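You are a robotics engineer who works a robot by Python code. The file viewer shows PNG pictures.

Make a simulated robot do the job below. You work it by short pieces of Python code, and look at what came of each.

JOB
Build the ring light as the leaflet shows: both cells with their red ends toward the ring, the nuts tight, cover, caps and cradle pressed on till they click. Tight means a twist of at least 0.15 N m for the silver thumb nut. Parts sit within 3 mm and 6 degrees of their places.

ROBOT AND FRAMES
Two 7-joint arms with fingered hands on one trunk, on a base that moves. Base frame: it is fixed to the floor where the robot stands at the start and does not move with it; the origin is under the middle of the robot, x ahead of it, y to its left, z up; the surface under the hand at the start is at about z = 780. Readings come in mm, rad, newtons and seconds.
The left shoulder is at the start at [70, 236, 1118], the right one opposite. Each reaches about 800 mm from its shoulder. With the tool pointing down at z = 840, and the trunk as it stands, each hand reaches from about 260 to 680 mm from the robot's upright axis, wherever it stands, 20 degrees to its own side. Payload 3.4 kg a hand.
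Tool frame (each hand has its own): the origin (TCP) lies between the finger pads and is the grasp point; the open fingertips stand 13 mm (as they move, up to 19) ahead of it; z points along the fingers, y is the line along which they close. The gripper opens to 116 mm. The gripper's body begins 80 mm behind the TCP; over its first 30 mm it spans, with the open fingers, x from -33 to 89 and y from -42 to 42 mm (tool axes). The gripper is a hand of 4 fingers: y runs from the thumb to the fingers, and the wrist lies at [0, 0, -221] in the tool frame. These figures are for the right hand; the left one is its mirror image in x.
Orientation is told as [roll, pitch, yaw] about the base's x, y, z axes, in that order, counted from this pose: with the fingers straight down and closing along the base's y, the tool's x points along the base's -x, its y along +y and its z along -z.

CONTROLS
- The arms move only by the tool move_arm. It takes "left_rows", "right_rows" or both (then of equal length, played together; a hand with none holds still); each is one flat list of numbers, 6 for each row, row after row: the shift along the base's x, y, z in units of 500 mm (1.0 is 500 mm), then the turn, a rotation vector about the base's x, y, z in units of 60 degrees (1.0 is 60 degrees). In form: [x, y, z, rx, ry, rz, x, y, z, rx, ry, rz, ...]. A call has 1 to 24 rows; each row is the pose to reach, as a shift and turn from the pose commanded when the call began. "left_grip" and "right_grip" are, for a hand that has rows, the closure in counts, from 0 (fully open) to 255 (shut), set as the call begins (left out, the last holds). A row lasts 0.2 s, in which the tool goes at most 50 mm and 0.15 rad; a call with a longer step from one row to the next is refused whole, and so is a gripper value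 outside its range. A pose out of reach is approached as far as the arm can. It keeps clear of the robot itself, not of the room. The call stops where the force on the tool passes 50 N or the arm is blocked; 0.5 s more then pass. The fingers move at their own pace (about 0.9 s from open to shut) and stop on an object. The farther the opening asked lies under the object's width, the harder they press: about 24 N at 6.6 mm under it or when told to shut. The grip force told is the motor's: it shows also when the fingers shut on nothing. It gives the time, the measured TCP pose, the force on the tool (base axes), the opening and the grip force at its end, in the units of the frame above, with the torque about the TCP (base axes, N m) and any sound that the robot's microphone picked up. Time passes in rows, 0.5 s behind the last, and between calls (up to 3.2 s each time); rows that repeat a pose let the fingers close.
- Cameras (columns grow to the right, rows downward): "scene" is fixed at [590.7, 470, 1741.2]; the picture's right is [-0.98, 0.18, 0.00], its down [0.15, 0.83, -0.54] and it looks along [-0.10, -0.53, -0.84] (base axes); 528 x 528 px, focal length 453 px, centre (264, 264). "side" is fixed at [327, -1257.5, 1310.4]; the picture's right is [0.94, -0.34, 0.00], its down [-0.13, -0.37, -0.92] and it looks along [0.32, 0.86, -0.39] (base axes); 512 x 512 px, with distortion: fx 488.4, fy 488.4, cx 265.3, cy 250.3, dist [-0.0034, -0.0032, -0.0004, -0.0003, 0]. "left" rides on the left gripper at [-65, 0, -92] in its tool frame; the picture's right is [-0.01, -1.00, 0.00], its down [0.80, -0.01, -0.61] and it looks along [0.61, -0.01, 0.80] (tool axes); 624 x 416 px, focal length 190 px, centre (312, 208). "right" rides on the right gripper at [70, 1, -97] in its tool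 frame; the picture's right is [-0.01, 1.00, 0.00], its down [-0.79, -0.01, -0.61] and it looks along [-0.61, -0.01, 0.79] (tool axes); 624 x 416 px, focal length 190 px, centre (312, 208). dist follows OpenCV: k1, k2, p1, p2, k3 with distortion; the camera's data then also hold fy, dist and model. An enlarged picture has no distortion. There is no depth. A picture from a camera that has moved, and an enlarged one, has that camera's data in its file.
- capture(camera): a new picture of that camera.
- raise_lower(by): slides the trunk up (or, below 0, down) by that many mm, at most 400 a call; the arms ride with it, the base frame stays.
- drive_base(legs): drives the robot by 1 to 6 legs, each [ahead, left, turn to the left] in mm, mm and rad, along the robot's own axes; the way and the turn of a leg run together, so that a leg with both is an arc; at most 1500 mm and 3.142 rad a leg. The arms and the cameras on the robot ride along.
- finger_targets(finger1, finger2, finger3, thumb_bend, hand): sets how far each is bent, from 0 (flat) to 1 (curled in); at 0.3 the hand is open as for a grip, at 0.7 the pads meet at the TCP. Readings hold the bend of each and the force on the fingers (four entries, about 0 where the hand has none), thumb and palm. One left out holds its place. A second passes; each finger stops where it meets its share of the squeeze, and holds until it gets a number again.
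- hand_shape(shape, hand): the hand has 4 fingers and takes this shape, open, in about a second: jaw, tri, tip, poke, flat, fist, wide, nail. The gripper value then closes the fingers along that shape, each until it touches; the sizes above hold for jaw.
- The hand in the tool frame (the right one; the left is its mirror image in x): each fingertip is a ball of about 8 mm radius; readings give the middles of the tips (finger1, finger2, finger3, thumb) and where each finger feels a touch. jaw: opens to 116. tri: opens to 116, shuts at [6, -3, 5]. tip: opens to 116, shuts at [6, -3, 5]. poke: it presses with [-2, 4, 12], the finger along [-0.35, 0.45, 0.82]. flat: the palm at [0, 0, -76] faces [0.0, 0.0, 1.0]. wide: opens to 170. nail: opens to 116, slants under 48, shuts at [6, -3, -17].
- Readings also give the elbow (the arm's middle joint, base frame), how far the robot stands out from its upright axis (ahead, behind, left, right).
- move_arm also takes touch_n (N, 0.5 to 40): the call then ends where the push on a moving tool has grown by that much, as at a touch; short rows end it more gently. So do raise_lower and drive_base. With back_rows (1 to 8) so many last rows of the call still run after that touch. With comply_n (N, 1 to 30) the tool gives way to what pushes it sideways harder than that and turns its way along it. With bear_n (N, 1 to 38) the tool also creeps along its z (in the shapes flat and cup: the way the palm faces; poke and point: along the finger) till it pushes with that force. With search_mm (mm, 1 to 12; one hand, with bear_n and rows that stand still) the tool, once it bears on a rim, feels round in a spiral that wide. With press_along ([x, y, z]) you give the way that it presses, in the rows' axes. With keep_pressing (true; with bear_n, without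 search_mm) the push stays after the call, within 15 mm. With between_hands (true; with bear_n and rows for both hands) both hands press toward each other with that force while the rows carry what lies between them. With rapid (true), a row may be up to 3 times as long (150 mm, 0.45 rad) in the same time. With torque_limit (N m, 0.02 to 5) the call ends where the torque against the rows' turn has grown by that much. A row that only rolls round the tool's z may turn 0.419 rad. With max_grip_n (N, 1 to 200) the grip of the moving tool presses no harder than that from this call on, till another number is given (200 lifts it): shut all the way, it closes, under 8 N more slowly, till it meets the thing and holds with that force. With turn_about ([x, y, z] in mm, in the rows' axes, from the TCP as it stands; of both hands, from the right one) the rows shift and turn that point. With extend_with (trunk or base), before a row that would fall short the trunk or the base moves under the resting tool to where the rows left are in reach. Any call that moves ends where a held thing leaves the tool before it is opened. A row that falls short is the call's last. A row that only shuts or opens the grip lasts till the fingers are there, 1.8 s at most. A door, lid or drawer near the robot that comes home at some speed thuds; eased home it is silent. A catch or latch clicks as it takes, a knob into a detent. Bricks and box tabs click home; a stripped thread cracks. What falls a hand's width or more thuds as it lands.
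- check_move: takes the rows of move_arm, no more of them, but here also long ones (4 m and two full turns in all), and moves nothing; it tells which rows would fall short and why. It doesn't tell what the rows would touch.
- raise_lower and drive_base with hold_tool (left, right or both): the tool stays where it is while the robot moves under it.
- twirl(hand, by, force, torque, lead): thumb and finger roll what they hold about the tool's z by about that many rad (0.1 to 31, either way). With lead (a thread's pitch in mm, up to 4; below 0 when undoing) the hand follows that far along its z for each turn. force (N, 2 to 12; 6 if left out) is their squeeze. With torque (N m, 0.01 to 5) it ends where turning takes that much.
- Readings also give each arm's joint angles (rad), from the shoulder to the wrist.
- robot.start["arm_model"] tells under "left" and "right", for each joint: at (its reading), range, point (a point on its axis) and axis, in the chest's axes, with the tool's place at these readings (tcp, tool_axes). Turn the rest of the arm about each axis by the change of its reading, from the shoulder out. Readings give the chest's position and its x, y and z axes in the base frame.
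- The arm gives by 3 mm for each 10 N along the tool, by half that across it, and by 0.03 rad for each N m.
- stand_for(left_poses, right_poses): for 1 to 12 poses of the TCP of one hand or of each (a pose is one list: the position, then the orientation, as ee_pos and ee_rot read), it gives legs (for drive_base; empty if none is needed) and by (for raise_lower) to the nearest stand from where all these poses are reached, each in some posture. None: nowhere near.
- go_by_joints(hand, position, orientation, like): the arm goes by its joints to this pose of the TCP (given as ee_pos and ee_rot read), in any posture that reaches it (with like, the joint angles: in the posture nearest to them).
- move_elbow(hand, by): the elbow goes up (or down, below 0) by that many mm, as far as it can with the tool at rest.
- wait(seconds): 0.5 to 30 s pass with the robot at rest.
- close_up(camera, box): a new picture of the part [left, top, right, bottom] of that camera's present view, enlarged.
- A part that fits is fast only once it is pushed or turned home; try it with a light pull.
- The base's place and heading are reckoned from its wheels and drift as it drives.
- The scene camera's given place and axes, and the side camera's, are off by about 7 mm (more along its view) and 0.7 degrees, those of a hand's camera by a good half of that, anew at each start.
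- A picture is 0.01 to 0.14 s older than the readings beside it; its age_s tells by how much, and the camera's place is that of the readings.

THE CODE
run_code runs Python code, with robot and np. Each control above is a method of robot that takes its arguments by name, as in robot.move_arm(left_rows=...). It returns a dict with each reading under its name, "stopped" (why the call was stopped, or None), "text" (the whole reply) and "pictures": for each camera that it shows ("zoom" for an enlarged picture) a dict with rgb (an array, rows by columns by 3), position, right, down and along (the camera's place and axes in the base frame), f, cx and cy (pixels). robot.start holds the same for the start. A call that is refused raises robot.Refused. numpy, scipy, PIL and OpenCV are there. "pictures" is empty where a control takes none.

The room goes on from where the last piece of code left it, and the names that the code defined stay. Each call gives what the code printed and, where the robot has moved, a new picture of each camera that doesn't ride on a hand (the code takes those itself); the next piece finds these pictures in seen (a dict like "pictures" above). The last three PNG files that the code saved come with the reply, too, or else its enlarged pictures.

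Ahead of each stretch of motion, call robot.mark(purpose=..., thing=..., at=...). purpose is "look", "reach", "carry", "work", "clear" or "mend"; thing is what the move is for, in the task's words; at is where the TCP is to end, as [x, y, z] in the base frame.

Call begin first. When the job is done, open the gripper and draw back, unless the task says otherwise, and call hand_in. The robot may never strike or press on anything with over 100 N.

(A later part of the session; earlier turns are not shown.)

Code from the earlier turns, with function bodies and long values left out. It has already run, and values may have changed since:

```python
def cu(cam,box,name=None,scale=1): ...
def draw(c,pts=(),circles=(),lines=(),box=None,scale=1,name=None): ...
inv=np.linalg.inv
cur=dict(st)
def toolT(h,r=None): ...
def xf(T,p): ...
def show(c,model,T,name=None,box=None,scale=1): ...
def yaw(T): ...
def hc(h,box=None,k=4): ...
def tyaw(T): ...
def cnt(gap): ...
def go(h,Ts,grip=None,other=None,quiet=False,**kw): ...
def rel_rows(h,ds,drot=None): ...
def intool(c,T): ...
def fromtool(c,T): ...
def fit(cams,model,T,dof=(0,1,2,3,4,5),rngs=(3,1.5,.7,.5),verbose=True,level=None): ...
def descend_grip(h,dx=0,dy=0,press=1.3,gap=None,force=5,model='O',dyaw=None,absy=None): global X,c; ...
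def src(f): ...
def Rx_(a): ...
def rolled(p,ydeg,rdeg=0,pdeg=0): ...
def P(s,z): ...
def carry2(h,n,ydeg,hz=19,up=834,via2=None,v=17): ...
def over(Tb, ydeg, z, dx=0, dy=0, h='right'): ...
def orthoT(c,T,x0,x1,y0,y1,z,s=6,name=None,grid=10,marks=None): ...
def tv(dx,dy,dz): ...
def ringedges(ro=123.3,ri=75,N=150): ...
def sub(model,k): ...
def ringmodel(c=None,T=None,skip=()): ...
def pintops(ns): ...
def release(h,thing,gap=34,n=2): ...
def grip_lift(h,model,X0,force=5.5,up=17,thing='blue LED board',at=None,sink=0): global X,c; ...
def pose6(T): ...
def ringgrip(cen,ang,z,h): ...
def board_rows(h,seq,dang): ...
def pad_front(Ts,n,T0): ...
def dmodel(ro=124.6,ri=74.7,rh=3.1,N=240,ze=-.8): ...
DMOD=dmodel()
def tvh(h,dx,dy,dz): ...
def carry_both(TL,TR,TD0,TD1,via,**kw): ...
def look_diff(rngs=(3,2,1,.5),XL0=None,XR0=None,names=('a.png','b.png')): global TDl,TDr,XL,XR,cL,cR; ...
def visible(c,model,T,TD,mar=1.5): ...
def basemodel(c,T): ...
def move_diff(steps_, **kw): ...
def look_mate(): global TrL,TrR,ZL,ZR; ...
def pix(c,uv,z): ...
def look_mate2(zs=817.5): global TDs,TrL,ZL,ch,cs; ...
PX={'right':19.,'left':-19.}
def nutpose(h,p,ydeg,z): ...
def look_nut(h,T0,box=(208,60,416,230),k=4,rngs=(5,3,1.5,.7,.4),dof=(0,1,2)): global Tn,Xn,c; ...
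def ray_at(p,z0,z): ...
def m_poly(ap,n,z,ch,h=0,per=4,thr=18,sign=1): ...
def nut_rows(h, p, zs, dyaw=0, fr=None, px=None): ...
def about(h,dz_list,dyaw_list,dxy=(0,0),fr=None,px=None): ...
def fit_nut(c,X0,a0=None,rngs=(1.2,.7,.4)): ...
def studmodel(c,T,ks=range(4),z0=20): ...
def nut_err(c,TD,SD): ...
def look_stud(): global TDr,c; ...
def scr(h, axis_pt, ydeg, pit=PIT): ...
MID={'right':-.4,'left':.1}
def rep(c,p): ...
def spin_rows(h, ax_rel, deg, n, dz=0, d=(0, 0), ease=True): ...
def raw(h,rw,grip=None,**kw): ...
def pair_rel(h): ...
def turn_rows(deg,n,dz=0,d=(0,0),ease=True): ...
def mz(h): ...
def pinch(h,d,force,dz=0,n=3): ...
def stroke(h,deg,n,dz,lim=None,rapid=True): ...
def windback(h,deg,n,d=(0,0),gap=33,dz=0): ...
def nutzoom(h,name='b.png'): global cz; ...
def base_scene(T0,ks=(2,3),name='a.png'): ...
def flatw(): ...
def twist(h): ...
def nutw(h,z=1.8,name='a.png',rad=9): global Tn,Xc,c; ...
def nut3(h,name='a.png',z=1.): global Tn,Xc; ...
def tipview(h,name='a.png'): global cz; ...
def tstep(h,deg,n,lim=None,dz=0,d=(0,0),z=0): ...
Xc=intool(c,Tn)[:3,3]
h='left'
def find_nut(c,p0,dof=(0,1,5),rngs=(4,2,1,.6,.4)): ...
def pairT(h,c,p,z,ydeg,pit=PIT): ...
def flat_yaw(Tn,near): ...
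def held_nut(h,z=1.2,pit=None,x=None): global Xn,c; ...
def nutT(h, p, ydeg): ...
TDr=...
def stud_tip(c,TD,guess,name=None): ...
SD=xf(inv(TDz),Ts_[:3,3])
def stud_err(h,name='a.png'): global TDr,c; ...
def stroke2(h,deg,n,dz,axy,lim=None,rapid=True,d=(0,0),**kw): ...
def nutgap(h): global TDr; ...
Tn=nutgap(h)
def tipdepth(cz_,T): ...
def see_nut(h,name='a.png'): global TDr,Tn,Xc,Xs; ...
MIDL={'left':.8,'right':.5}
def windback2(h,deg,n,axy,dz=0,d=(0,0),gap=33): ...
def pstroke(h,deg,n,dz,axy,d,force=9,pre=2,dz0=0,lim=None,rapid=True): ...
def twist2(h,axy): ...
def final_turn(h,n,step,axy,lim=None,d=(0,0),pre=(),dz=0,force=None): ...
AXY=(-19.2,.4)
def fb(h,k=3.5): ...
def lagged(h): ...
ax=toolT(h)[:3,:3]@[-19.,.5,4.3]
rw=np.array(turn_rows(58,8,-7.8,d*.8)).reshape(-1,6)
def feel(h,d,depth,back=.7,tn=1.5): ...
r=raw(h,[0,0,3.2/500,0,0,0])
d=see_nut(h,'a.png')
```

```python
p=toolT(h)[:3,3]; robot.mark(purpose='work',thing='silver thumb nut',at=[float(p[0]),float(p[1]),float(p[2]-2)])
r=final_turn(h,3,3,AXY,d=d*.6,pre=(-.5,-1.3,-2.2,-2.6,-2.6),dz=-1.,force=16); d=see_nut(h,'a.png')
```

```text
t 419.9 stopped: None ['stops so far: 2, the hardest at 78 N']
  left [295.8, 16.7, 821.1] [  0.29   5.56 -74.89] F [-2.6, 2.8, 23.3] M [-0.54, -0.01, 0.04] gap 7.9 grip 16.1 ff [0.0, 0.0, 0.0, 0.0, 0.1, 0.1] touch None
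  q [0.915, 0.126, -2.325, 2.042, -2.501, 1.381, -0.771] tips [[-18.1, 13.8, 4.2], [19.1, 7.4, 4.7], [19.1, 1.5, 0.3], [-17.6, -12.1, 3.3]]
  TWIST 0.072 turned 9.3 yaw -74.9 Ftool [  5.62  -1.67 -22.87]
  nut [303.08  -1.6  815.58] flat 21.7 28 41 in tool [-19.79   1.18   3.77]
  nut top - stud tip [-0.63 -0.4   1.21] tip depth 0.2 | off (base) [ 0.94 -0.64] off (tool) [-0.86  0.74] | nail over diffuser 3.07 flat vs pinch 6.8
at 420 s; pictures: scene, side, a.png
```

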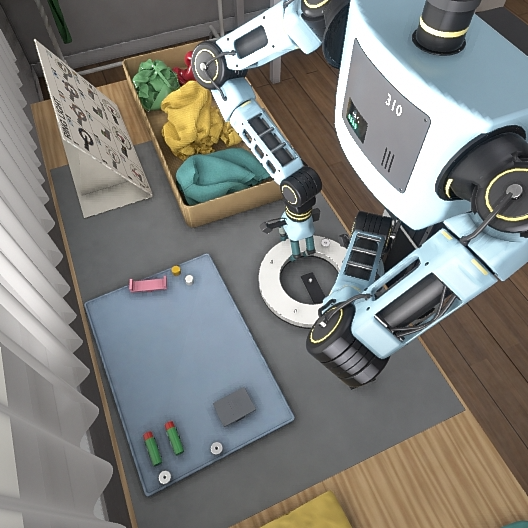

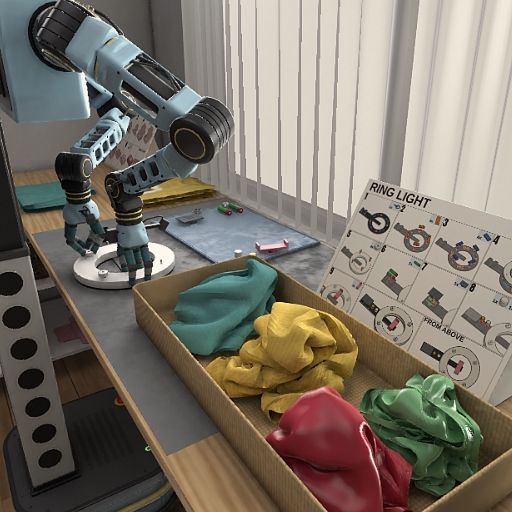

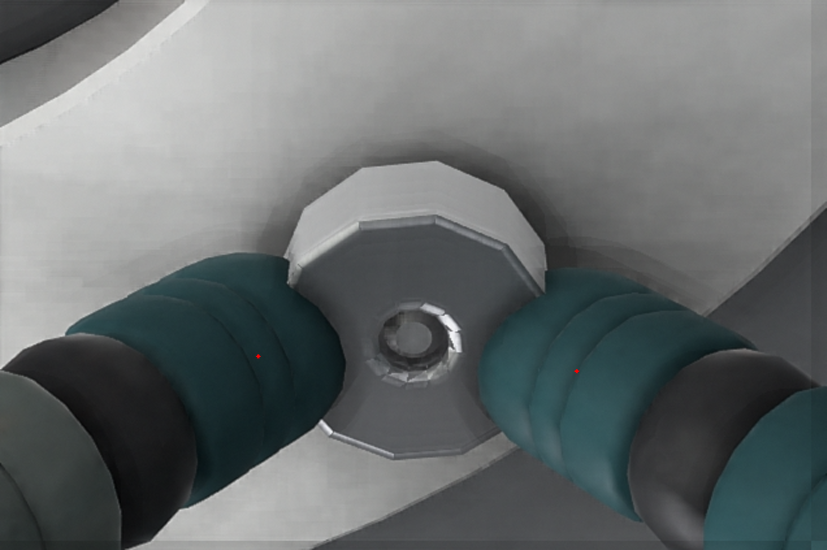

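```python
p=toolT(h)[:3,3]; robot.mark(purpose='mend',thing='silver thumb nut',at=[float(p[0]),float(p[1]),float(p[2]+8)])
r=raw(h,[0,0,8/500,0,0,0, 0,0,13/500,0,0,0],max_grip_n=3); d=see_nut(h,'a.png'); print(r['right_finger forces'],r['right_contact_force'])
```

```text
t 421.1 stopped: stopped in row 2 (left hand): the held thing left the tool; the commanded pose is now the measured one ['stops so far: 2, the hardest at 78 N']
  left [297.8, 16.9, 833.0] [  0.4    5.5  -74.83] F [1.0, 1.9, 11.1] M [-0.24, -0.07, 0.02] gap 0.0 grip 4.9 ff [0.1, 0.0, 0.0, 0.0, 0.3, 0.1] touch [None, None, None, [-22.5, -5.2, 12.3]]
  q [0.934, 0.133, -2.311, 2.086, -2.487, 1.407, -0.763] tips [[-19.1, 7.8, 5.7], [18.7, 7.0, 6.2], [19.3, -6.8, 4.9], [-18.9, -5.6, 4.8]]
  nut [303.99  -1.98 815.08] flat 21.5 24 27 in tool [-20.87  -0.6   14.77]
  nut top - stud tip [-0.64 -0.94  2.06] tip depth 3.3 | off (base) [-0.68 -0.97] off (tool) [-0.76 -0.91] | nail over diffuser 13.5 flat vs pinch 6.5
[4.3, 4.2, 3.5, 0.1, 3.3, 0.0] [1.7, 0.3, 5.0]
at 421 s; pictures: scene, side, a.png
```

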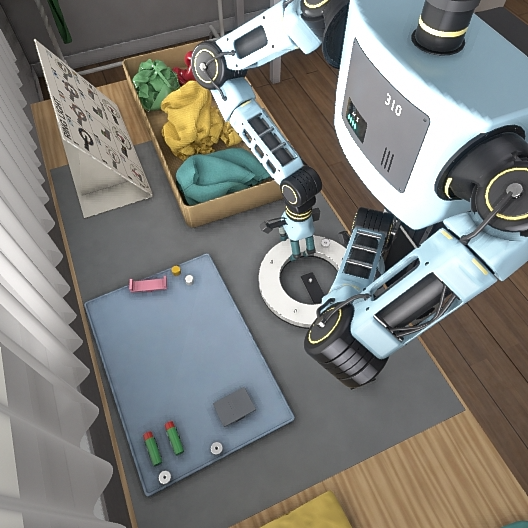

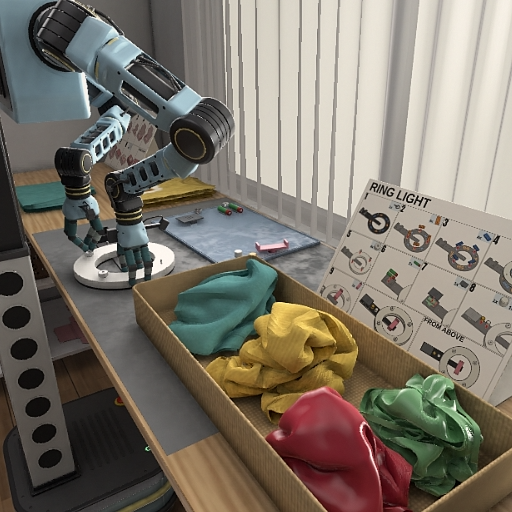

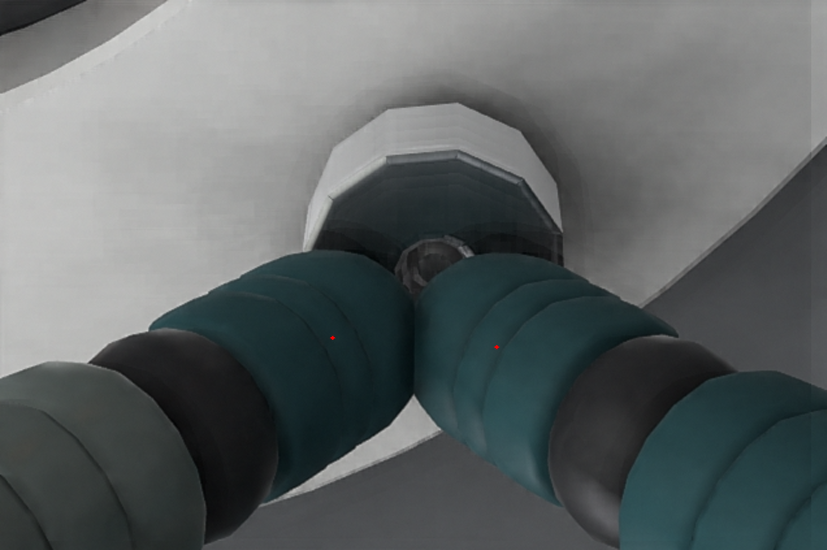

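```python
r=raw(h,[0,0,5/500,0,0,0]*2,grip=cnt(31),max_grip_n=20); d=see_nut(h,'a.png'); print(r['right_finger forces'],r['right_contact_force'])
cr=hc('right',(40,250,150,320),6); draw(cr,scale=1.3,name='b.png');
```

```text
t 422.5 stopped: stopped in row 2 (right hand): the force on the tool passed its limit at 72 N (the readings are from after the stop); the commanded pose is now the measured one ['stops so far: 3, the hardest at 78 N']
  left [299.3, 16.7, 835.6] [  0.29   5.73 -74.89] F [-0.3, 0.7, 0.0] M [-0.01, -0.01, 0.03] gap 30.0 grip 0.1 ff [0.1, 0.1, 0.1, 0.0, 0.0, 0.0] touch None
  q [0.941, 0.134, -2.306, 2.091, -2.477, 1.412, -0.766] tips [[-19.2, 22.7, 4.7], [19.0, 24.5, 4.9], [19.3, -23.5, 4.2], [-19.2, -23.1, 5.5]]
  nut [304.37  -2.23 814.08] flat 21.4 27 45 in tool [-21.18  -2.31  18.04]
  nut top - stud tip [-0.8  -0.76  1.17] tip depth 0.2 | off (base) [-2.28 -1.42] off (tool) [-0.78 -2.57] | nail over diffuser 16.05 flat vs pinch 6.3
[0.3, 0.5, 0.2, 0.1, 1.0, 0.0] [0.8, 0.9, 11.9]
at 422 s; hardest force stop 72 N; pictures: scene, side, a.png, b.png
```

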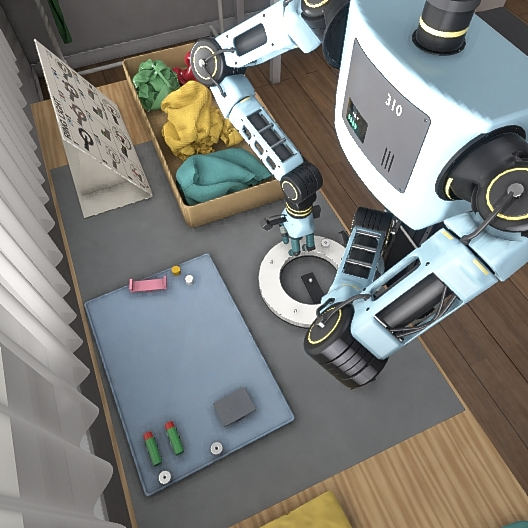

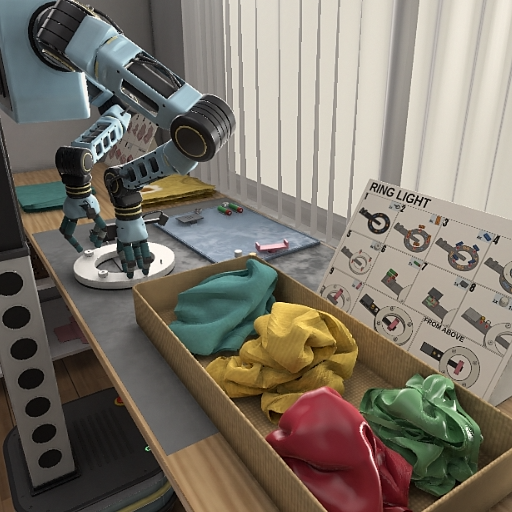

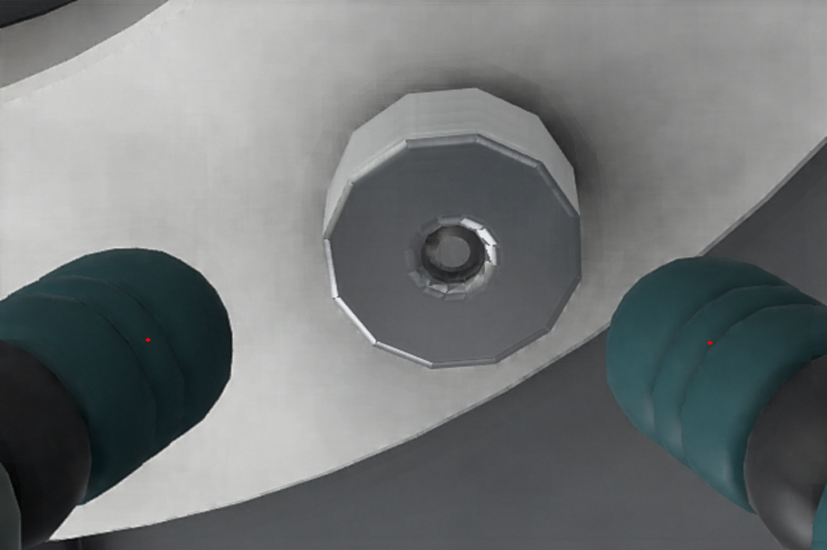

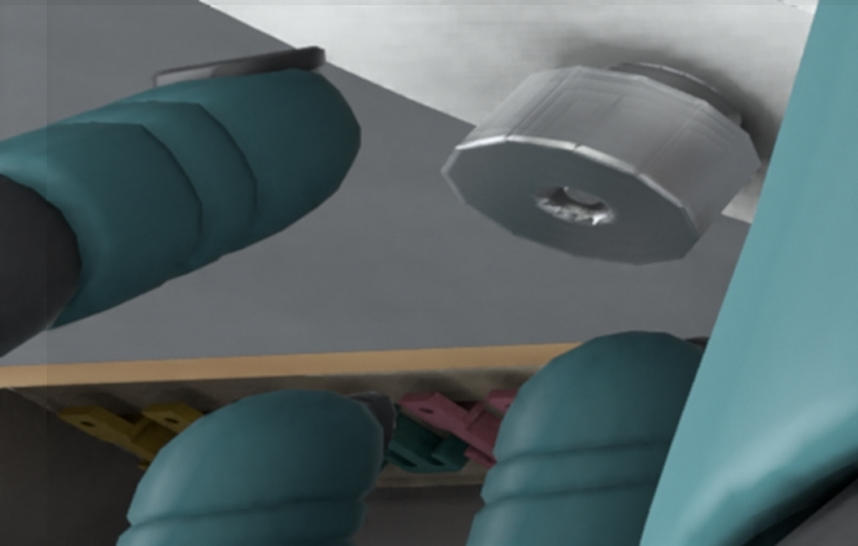

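```python
print(r['text'])
cr=hc('right',(200,100,420,290),3); draw(cr,name='b.png')
cz=cu('side',(70,200,190,300)); draw(cz,scale=1.8,name='a.png');
```

```text
t: 422.5
left_ee_pos: [299.3, 16.7, 835.6]
left_ee_rot: [0.005, 0.1, -1.307]
left_contact_force: [-0.3, 0.7, 0.0]
left_moment: [-0.01, -0.01, 0.03]
left_finger_gap: 30.0
left_gripper_force: 0.1
left_shape: tip
left_bend: [0.59, 0.59, 0.6, 0.6]
left_finger forces: [0.1, 0.1, 0.1, 0.0, 0.0, 0.0]
left_fingertips: [[-19.2, 22.7, 4.7], [19.0, 24.5, 4.9], [19.3, -23.5, 4.2], [-19.2, -23.1, 5.5]]
left_joint angles: [0.941, 0.134, -2.306, 2.091, -2.477, 1.412, -0.766]
left_elbow: [441.8, 249.5, 1149.7]
right_ee_pos: [402.3, -154.9, 814.2]
right_ee_rot: [-0.005, 0.0, -2.981]
right_contact_force: [0.8, 0.9, 11.9]
right_moment: [-0.07, -0.08, 0.04]
right_finger_gap: 28.6
right_gripper_force: 7.3
right_shape: tip
right_bend: [0.66, 0.66, 0.67, 0.61]
right_finger forces: [0.3, 0.5, 0.2, 0.1, 1.0, 0.0]
right_fingertips: [[19.3, 15.8, 1.3], [-18.9, 15.1, 0.2], [-18.9, -12.9, 1.2], [18.1, -17.2, 2.3]]
right_touch: [[19.4, 16.3, 10.0], [-18.9, 15.9, 9.8], -, [18.1, -16.9, 11.0]]
right_joint angles: [0.904, 0.716, -2.204, 2.183, -2.707, 1.178, 0.38]
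right_elbow: [534.8, -394.0, 1174.9]
left joints allow a turn about the tool's z of: [2.618, -4.189]
trunk travel left (down, up): [-833.0, 107.0]
robot x, y, heading: [224.2, -54.3, 0.213]
stands out: [359.0, 263.0, 323.0, 472.0]
chest position: [220.0, -53.6, 1326.2]
chest axes: [[0.9782, 0.2076, -0.0011], [-0.2076, 0.9782, 0.0003], [0.0011, 0.0, 1.0]]
stops so far: 3, the hardest at 78 N
stopped in row 2 (right hand): the force on the tool passed its limit at 72 N (the readings are from after the stop); the commanded pose is now the measured one
at 422 s; pictures: b.png, a.png
```

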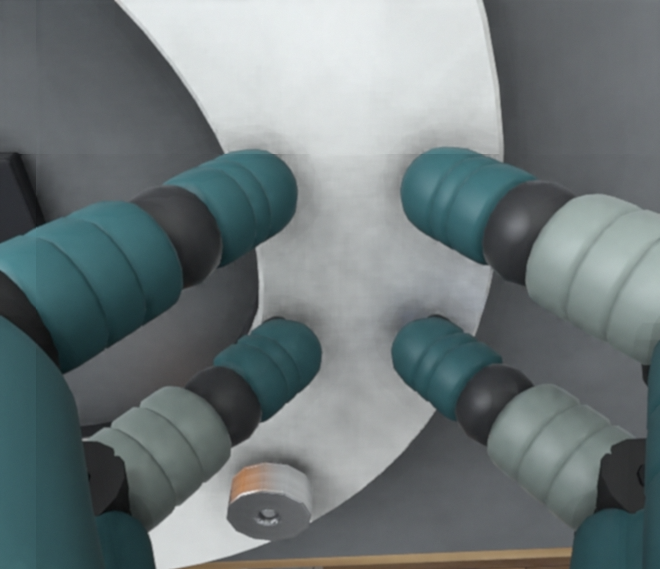

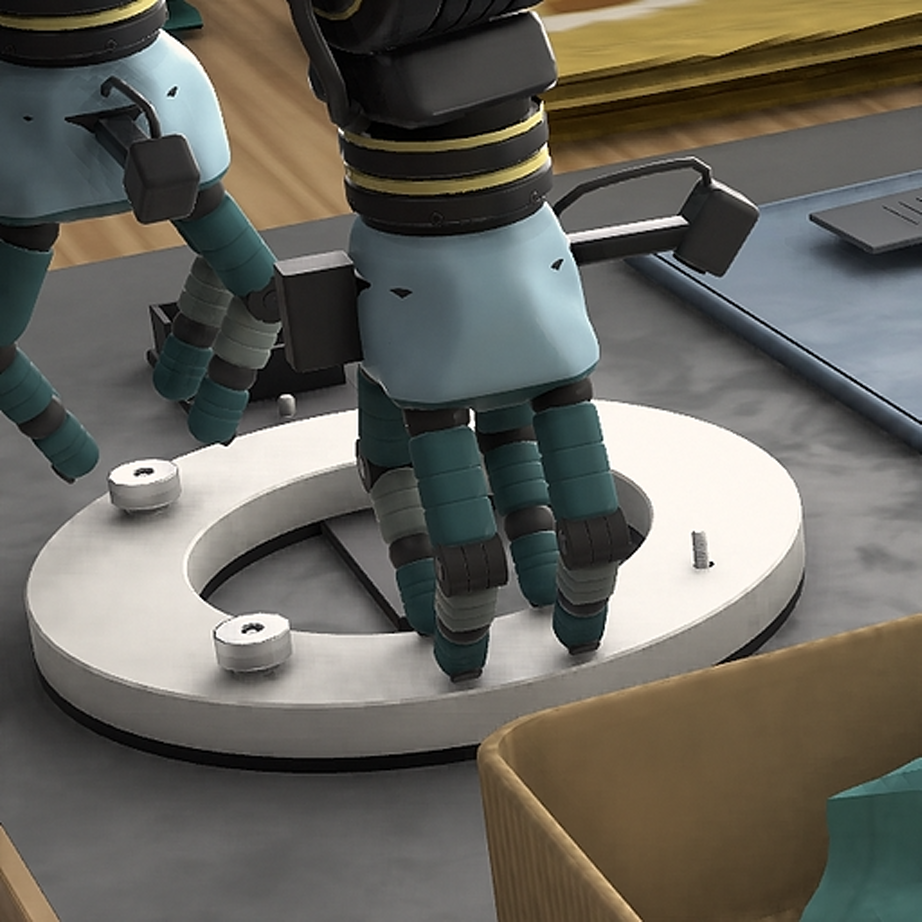

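```python
robot.mark(purpose='mend',thing='ring light (hold it)',at=[403.,-155.,798.])
r=raw('right',[0,0,7/500,0,0,0, 0,0,10/500,0,0,0])
cr=hc('right',(104,0,520,300),3); TD2,_=fit(cr,DMOD[:2],TDr,dof=(0,1,2,3,4),rngs=(5,3,2,1,.5),level=.2); show(cr,DMOD[:2],TD2,'b.png')
cenr=xf(toolT('right'),intool(cr,TD2)[:3,3]); print(cenr)
```

```text
t 423.5 stopped: stopped in row 2 (right hand): the held thing left the tool; the commanded pose is now the measured one ['stops so far: 3, the hardest at 78 N']
  right [402.8, -155.7, 816.0] [  -0.34    0.11 -170.86] F [0.2, 0.5, 0.7] M [0.03, 0.03, 0.03] gap 12.1 grip 7.7 ff [0.1, 0.1, 0.0, 0.0, 0.0, 0.0] touch None
  q [0.906, 0.723, -2.203, 2.194, -2.709, 1.182, 0.379] tips [[18.9, 6.4, 1.2], [-19.4, 7.4, 0.7], [-18.5, -5.5, 0.7], [18.4, -7.6, 2.2]]
  fit [385.39 -64.32 802.4 ] [ 0.09  0.03 -0.  ] n 96 inl 92 med 0.23
[386.29 -61.2  802.13]
at 424 s; pictures: scene, side, b.png
```

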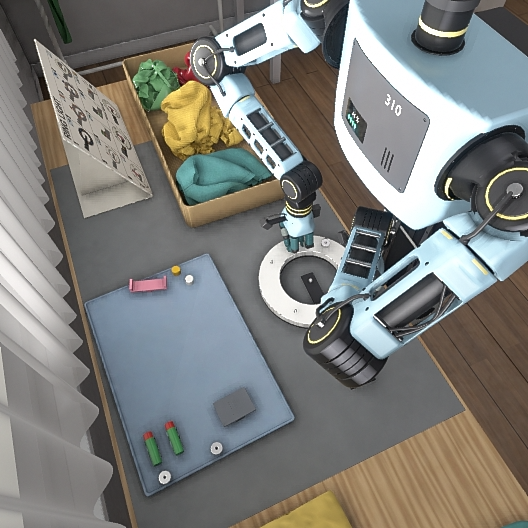

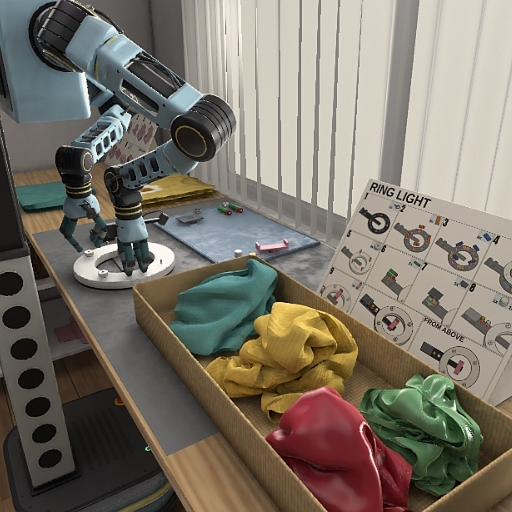

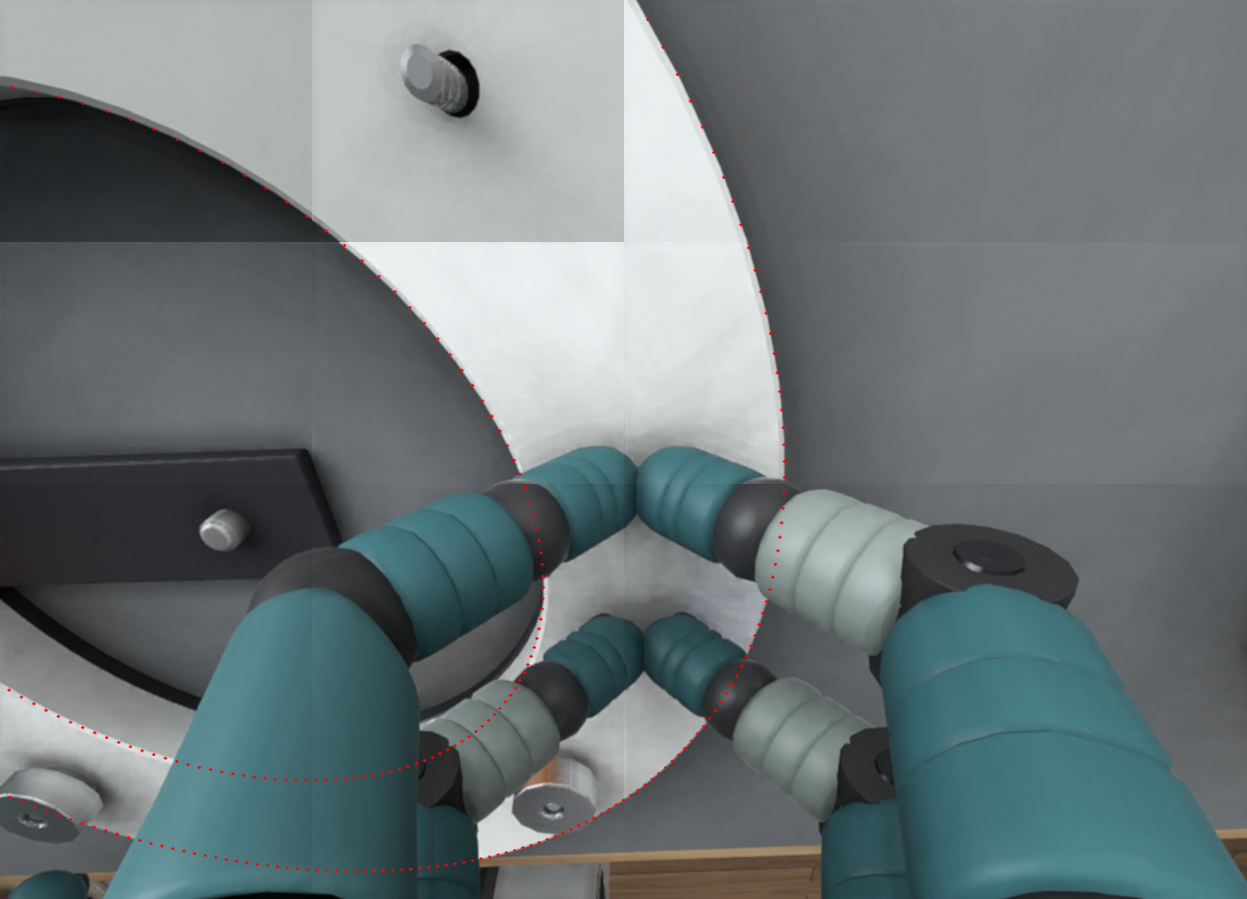

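```python
r=raw('right',[0,0,6/500,0,0,0])
Tg=ringgrip(cenr,279.5,798.,'right'); T1=Tg.copy(); T1[2,3]=toolT('right')[2,3]; T2_=Tg.copy(); T2_[2,3]=810
r=go('right',[T1,T1,T2_,Tg],grip=cnt(62),max_grip_n=16)
cr=hc('right',(200,100,420,290),3); draw(cr,name='b.png');
```

```text
t 424.7 stopped: None ['stops so far: 3, the hardest at 78 N']
  right [403.3, -154.3, 820.3] [  -0.34    0.11 -170.86] F [0.1, 1.1, 0.7] M [0.05, 0.02, -0.02] gap 0.0 grip 8.1 ff [0.1, 0.0, 0.0, 0.0, 0.0, 0.0] touch None
  q [0.913, 0.728, -2.199, 2.211, -2.702, 1.194, 0.379] tips [[19.1, 5.5, 4.1], [-18.4, 5.5, 4.3], [-19.1, -4.5, 3.8], [17.9, -3.8, 4.6]]
t 426.0 stopped: None ['stops so far: 3, the hardest at 78 N']
  right [399.7, -157.5, 800.8] [   0.11   -0.23 -170.23] F [0.2, -0.3, -0.2] M [-0.01, 0.01, -0.03] gap 61.8 grip 0.1 ff [0.0, 0.1, 0.1, 0.0, 0.1, 0.0] touch None
  err [ 2.67  0.24 -2.8 ] [ 0.15 -0.21 -0.27] q [0.874, 0.702, -2.206, 2.135, -2.719, 1.154, 0.368] chest z 1326.3
  tips [[18.9, 39.1, 5.6], [-18.7, 38.5, 4.9], [-18.6, -38.5, 4.9], [18.2, -38.6, 5.0]]
at 426 s; pictures: scene, side, b.png
```

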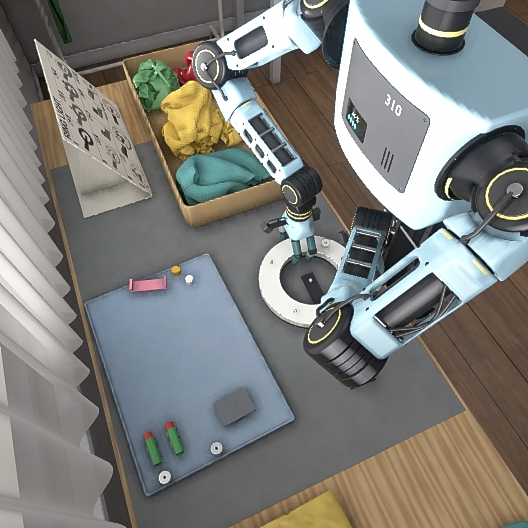

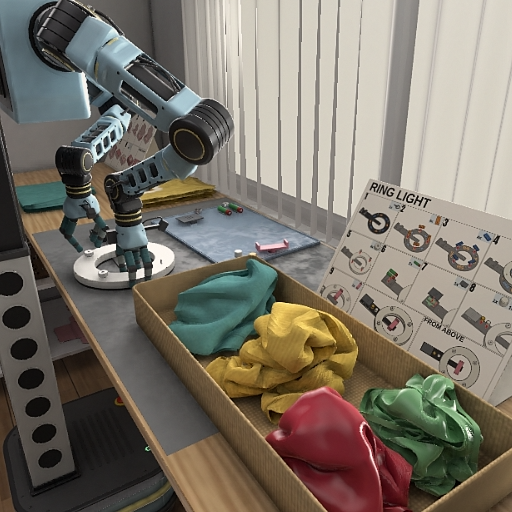

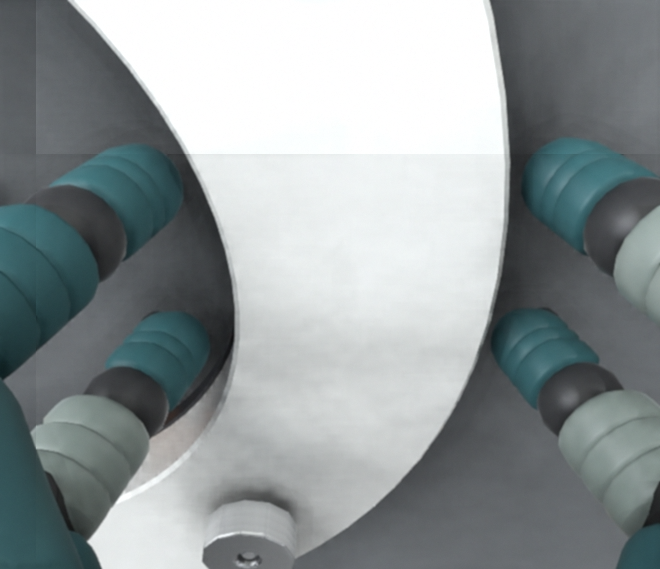

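```python
d=see_nut(h,None)
Tt=toolT(h); pp=xf(Tt,np.array([-19,.6,4.3])); tgt=pp+np.r_[d,-13.3]; y0=np.degrees(tyaw(Tt))
Ts=[scr(h,pp+(tgt-pp)*np.array([min(1,f*2),min(1,f*2),f]),y0+(-41.5-y0)*f,5.7) for f in (.12,.33,.55,.77,.93,1)]
for T in Ts: T[:3,3]+=T[:3,:3]@[0,MID[h]-.6,0]
robot.mark(purpose='reach',thing='silver thumb nut',at=[float(v) for v in Ts[-1][:3,3]])
r=go(h,Ts,other=('right',rel_rows('right',[[2,-.6,-2.5]]),None)); d=see_nut(h,'a.png')
```

```text
nut [304.38  -2.24 814.02] flat 21.3 29 45 in tool [-20.97  -2.24  18.35]
  nut top - stud tip [-0.89 -0.79  1.04] tip depth 0.2 | off (base) [-2.22 -1.15] off (tool) [-0.53 -2.44] | nail over diffuser 16.21 flat vs pinch 6.2
t 427.6 stopped: None ['stops so far: 3, the hardest at 78 N']
  left [289.6, 10.4, 822.5] [  0.4    5.56 -41.42] F [0.1, 0.5, 1.0] M [0.01, -0.02, 0.0] gap 30.1 grip 0.0 ff [0.1, 0.0, 0.0, 0.0, 0.1, 0.0] touch None
  right [402.8, -158.7, 798.6] [   0.06   -0.17 -170.23] F [0.1, 0.3, -0.9] M [-0.01, 0.01, 0.0] gap 61.8 grip 0.1 ff [0.1, 0.0, 0.1, 0.0, 0.0, 0.0] touch None
  err [-1.34 -0.92 -0.04] [-0.2   0.37 -0.04] q [0.784, 0.243, -2.204, 2.047, -2.557, 1.429, -0.333] chest z 1326.3
  tips [[-19.2, 22.7, 4.7], [19.0, 24.5, 4.9], [19.3, -23.5, 4.2], [-19.2, -23.1, 5.5]]
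  nut [305.23  -2.33 816.24] flat 21.6 40 52 in tool [-20.09  -0.54   2.69]
  nut top - stud tip [-0.07 -1.17  3.21] tip depth 1.0 | off (base) [ 0.27 -1.43] off (tool) [-1.14 -0.89] | nail over diffuser 2.7 flat vs pinch 3.1
at 428 s; pictures: scene, side, a.png
```

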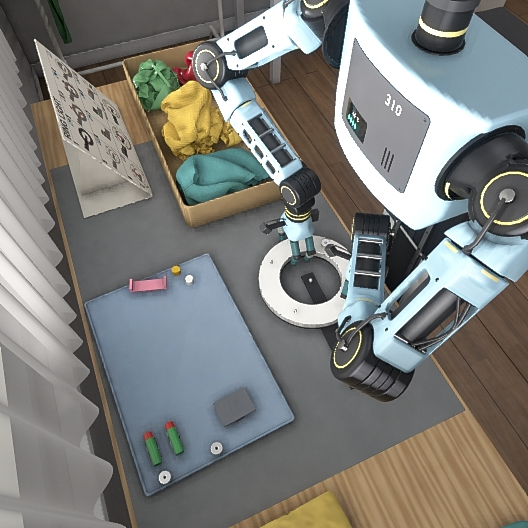

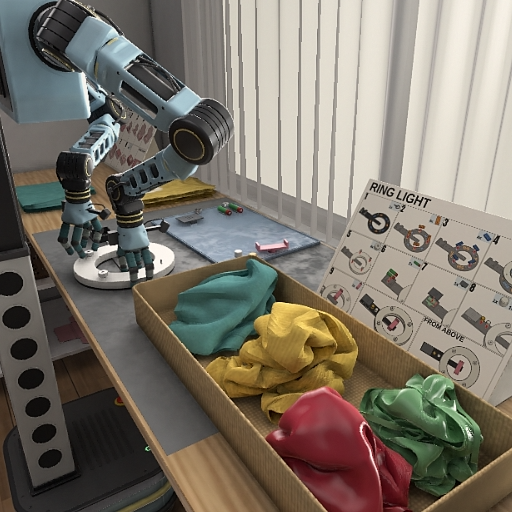

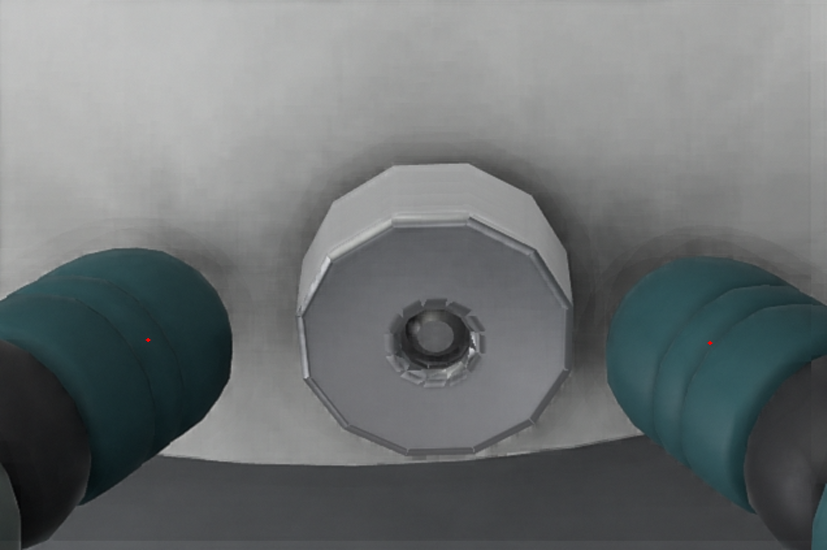

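```python
p=toolT(h)[:3,3]; robot.mark(purpose='work',thing='silver thumb nut',at=[float(p[0]),float(p[1]-1.4),float(p[2]-1.5)])
r=raw(h,[d[0]/500,d[1]/500,-1.4/500,0,0,0]); d=see_nut(h,'a.png')
if r['left_contact_force'][2]<1.2 and np.hypot(*d)<1.3:
    r=raw(h,[d[0]*.5/500,d[1]*.5/500,0,0,0,0]*4,grip=cnt(9),max_grip_n=20); d=see_nut(h,'b.png'); print(r['left_bend'])
```

```text
t 428.2 stopped: None ['stops so far: 3, the hardest at 78 N']
  left [288.2, 9.5, 820.2] [  0.29   5.5  -41.48] F [0.0, -0.7, -0.1] M [-0.03, -0.02, 0.0] gap 30.1 grip 0.1 ff [0.0, 0.0, 0.1, 0.1, 0.0, 0.0] touch None
  q [0.778, 0.237, -2.206, 2.039, -2.559, 1.424, -0.335] tips [[-19.2, 22.7, 4.7], [19.0, 24.5, 4.9], [19.3, -23.5, 4.2], [-19.2, -23.1, 5.5]]
  nut [303.89  -3.63 815.66] flat 21.4 41 53 in tool [-19.43   0.57   0.63]
  nut top - stud tip [ 0.15 -1.02  3.28] tip depth 0.9 | off (base) [ 0.55 -0.38] off (tool) [-0.66  0.08] | nail over diffuser 0.65 flat vs pinch 3.1
t 429.8 stopped: None ['stops so far: 3, the hardest at 78 N']
  left [289.2, 8.9, 820.2] [  0.34   5.56 -41.48] F [0.0, 0.7, -0.6] M [0.02, 0.03, -0.02] gap 12.7 grip 13.5 ff [13.7, 0.1, 0.0, 0.0, 13.5, 0.0] touch [[-19.1, 11.4, 4.8], None, None, [-18.4, -12.3, 3.8]]
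  q [0.778, 0.236, -2.206, 2.035, -2.557, 1.424, -0.339] tips [[-19.0, 13.5, 4.9], [19.4, 5.3, 1.3], [18.8, -6.4, 1.1], [-19.3, -13.9, 3.7]]
  nut [303.72  -2.68 817.35] flat 21.3 31 47 in tool [-18.61   0.28   0.14]
  nut top - stud tip [ 0.08 -1.18  3.42] tip depth 1.0 | off (base) [-0.26  0.04] off (tool) [ 0.22 -0.14] | nail over diffuser 1.02 flat vs pinch 3.0
[0.66, 0.72, 0.72, 0.65]
at 430 s; pictures: scene, side, a.png, b.png
```

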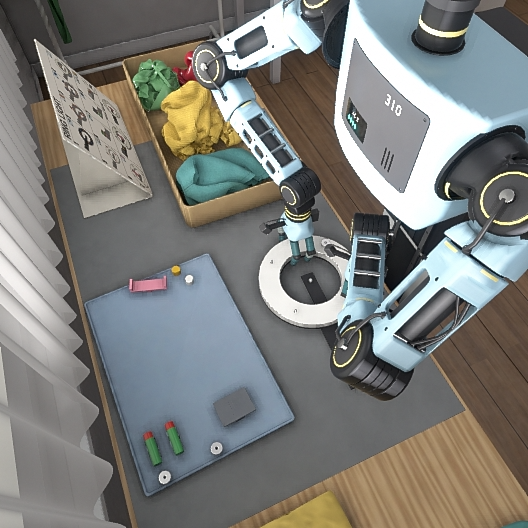

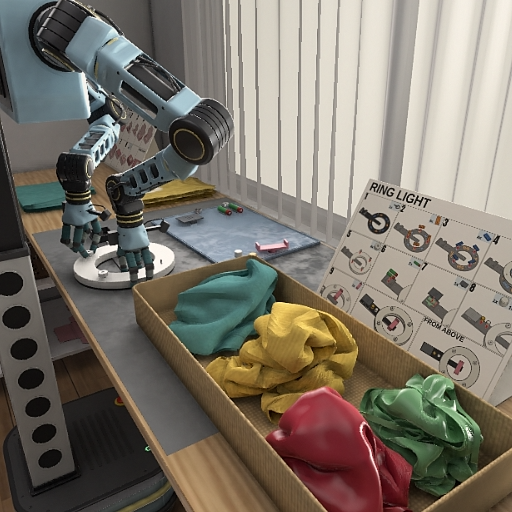

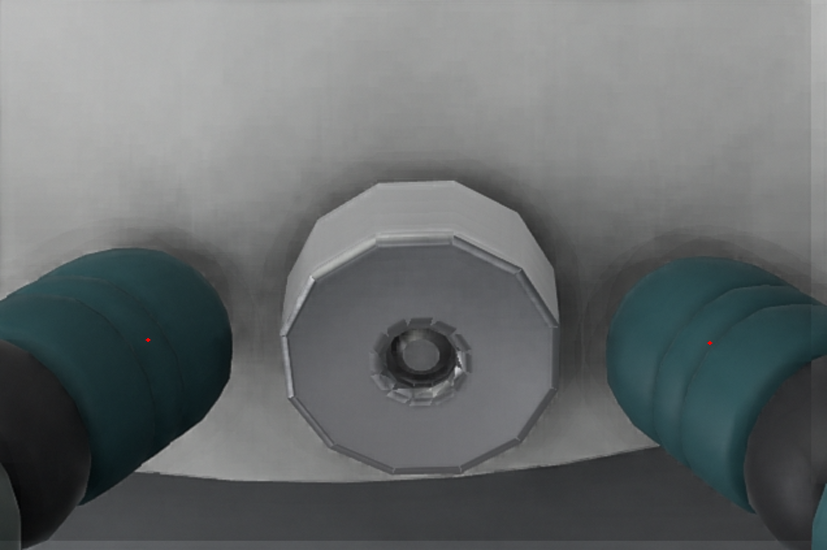

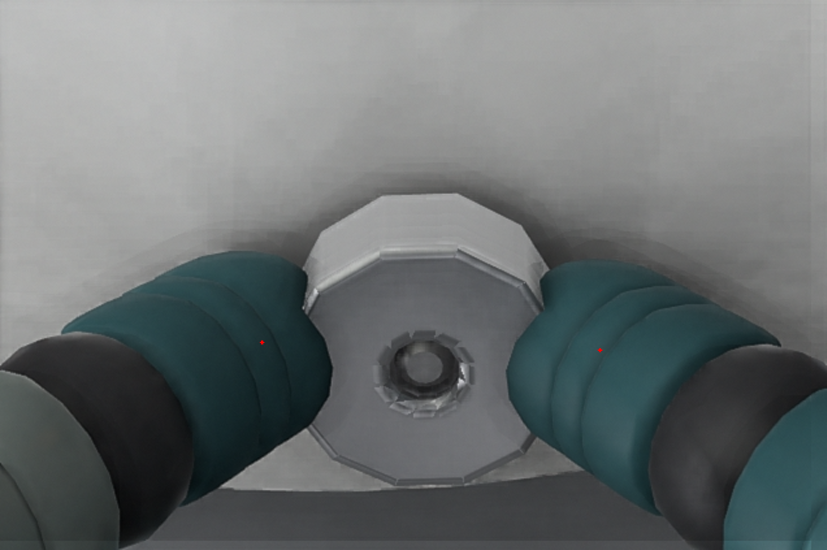

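```python
AXY=(-18.9,.2); ph=3.0
def steps(h,nmax,deg=20,n=4,fz=1.5,tw=.11,maxlag=4):
    global ph
    for i in range(nmax):
        F=np.array(cur[h+'_contact_force']); dd=np.clip(F[:2]/5,-.6,.6); dz=float(np.clip((F[2]-fz)/5,-.5,.5))-.04
        r=final_turn(h,n,deg/n,AXY,d=dd,dz=dz); ph2=lagged(h); lag=(ph2-ph+15)%30-15; ph=ph2; print('LAG',round(lag,1))
        tips=np.array(r[h+'_fingertips']); ff=r[h+'_finger forces']
        if r['stopped'] or abs(lag)>maxlag or twist2(h,AXY)>tw or abs(r[h+'_contact_force'][2])>6 or min(ff[0],ff[4])<5 or abs(abs(Xc[0])-19)>2: break
steps(h,4)
```

```text
t 431.3 stopped: None ['stops so far: 3, the hardest at 78 N']
  left [293.0, 13.8, 820.8] [  0.23   5.73 -61.31] F [-0.3, 0.2, -0.4] M [0.0, 0.03, 0.04] gap 11.6 grip 9.9 ff [10.4, 0.0, 0.1, 0.1, 10.5, 0.0] touch [[-19.1, 10.7, 4.0], None, None, [-18.3, -11.8, 3.5]]
  q [0.866, 0.168, -2.279, 2.033, -2.512, 1.396, -0.595] tips [[-19.2, 12.8, 3.6], [19.4, 5.3, 1.3], [18.8, -5.1, 1.2], [-19.3, -13.9, 3.7]]
  TWIST 0.043 turned 19.8 yaw -61.3 Ftool [ 0.28 -0.17  0.43]
  nut [303.76  -2.76 816.74] flat 5.4 35 42 in tool [-18.87   0.08   0.2 ]
  nut top - stud tip [-0.17 -1.44  3.45] tip depth 0.9 | off (base) [-0.37  0.01] off (tool) [ 0.18 -0.32] | nail over diffuser 1.78 flat vs pinch 6.8
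LAG 3.7
t 432.7 stopped: None ['stops so far: 3, the hardest at 78 N']
  left [300.9, 13.2, 820.8] [ -0.06   5.84 -81.36] F [-0.5, -2.0, -0.1] M [-0.06, -0.01, 0.02] gap 11.5 grip 8.0 ff [7.4, 0.0, 0.1, 0.0, 8.4, 0.0] touch [[-17.8, 10.2, 3.9], None, None, [-19.1, -12.2, 4.2]]
  q [0.949, 0.087, -2.349, 2.032, -2.473, 1.354, -0.857] tips [[-19.2, 12.8, 3.6], [19.4, 5.3, 1.3], [19.3, -4.2, 0.8], [-19.3, -13.9, 3.7]]
  TWIST 0.035 turned 20.1 yaw -81.4 Ftool [-1.9  -0.79 -0.09]
  nut [304.37  -1.88 814.43] flat 24.4 33 36 in tool [-16.32  -0.36   2.8 ]
  nut top - stud tip [-0.69 -0.57  1.26] tip depth 0.2 | off (base) [-1.16  2.49] off (tool) [ 2.62 -0.78] | nail over diffuser 1.91 flat vs pinch -14.1
LAG 9.0
at 433 s; pictures: scene, side, a.png
```

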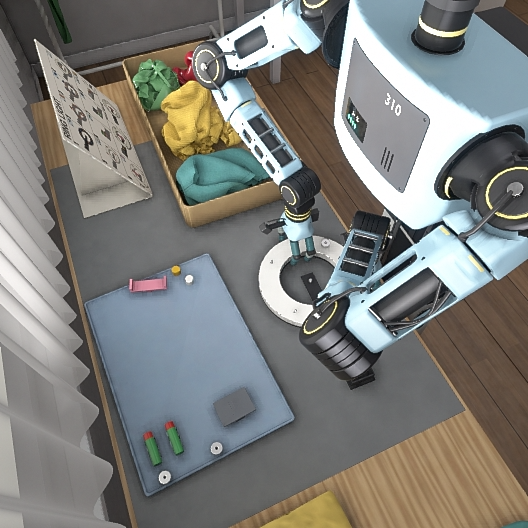

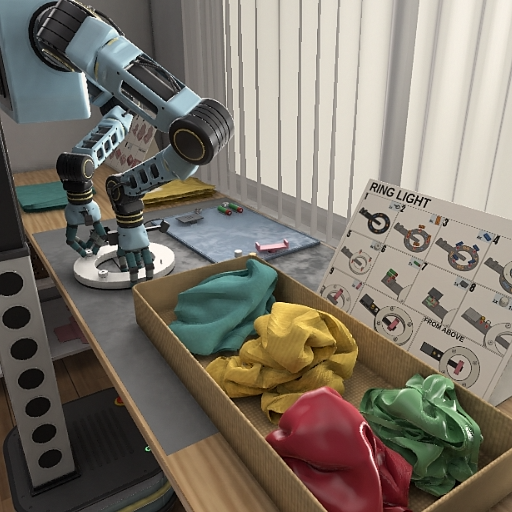

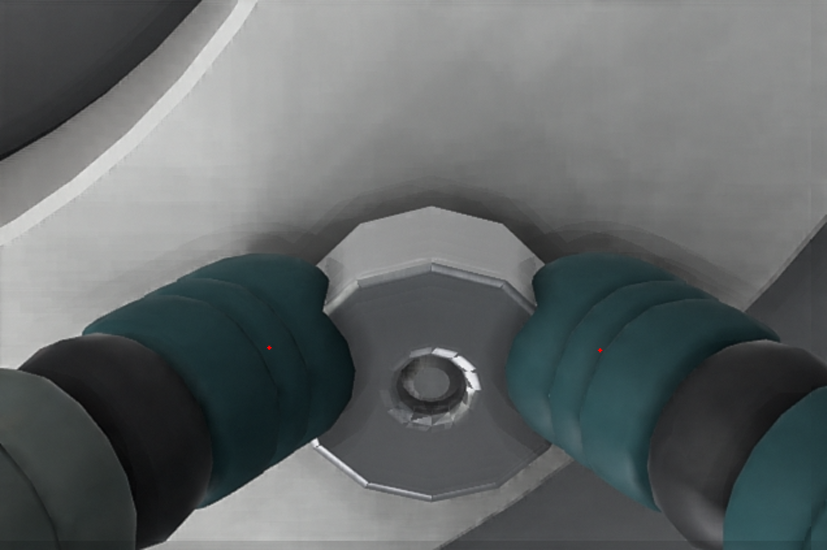

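```python
def see_nut(h,name='a.png'):
    global TDr,Tn,Xc,Xs,clr
    c_=hc(h,(104,0,520,330),3); TDr,_=fit(c_,DMOD[:2],TDr,dof=(0,1,2,3,4),rngs=(4,2,1,.5),level=.2,verbose=False)
    cz_=hc(h,(258,128,360,196) if h=='left' else (272,122,374,190),6); TDz=fromtool(cz_,intool(c_,TDr)); S=xf(TDz,SD); Tt=fromtool(cz_,np.eye(4))
    Tn=find_nut(cz_,S+[0,0,NZ],dof=(0,1,5),rngs=(3,2,1,.6,.4,.3)); Xc=intool(cz_,Tn)[:3,3]
    tips=np.array(cur[h+'_fingertips'])[[0,3]]; pm=xf(Tt,np.array([PX[h]*.99,MIDL[h],4.7])); d=Tn[:2,3]-pm[:2]; clr=xf(inv(TDz),pm)[2]-10.2
    print('  nut - stud',(Tn[:3,3]-S)[:2],'| off (base)',d,'off (tool)',(Tt[:3,:3].T@np.r_[d,0])[:2],'| nail clearance',round(clr,2),'flat vs pinch',((np.degrees(yaw(Tn)-tyaw(Tt))+15)%30-15).round(1),'ring',TDr[:2,3])
    if name: draw(cz_,pts=list(xf(Tt,tips)),scale=1.3,name=name)
    return d
NZ=1.6; MIDL['left']=.5
d=see_nut(h,None)
r=windback2(h,43,4,(-18,0),dz=.5,d=d*.7,gap=31); d=see_nut(h)
```

```text
nut [304.44  -2.09 814.8 ] flat 24.7 28 35 in tool [-16.49  -0.33   2.41]
  nut - stud [-0.64 -0.77] | off (base) [-1.12  1.93] off (tool) [ 2.07 -0.82] | nail clearance 0.24 flat vs pinch -13.7 ring [388.81 -60.63]
t 434.9 stopped: None ['stops so far: 3, the hardest at 78 N']
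  left [287.6, 8.9, 819.6] [  0.     5.84 -38.27] F [0.2, 0.0, -0.1] M [0.02, 0.02, -0.01] gap 31.0 grip 0.0 ff [0.1, 0.0, 0.1, 0.1, 0.1, 0.1] touch None
  q [0.764, 0.257, -2.189, 2.04, -2.559, 1.428, -0.302] tips [[-18.9, 22.9, 3.1], [18.8, 22.8, 4.7], [18.4, -23.4, 3.9], [-18.7, -22.7, 3.7]]
  nut [303.15  -0.26 815.19] flat 24.7 23 47 in tool [-18.78   0.55   1.72]
  nut - stud [-0.38 -0.31] | off (base) [ 0.24 -0.14] off (tool) [-0.28  0.04] | nail clearance -0.22 flat vs pinch 3.0 ring [387.25 -59.26]
at 435 s; pictures: scene, side, a.png
```

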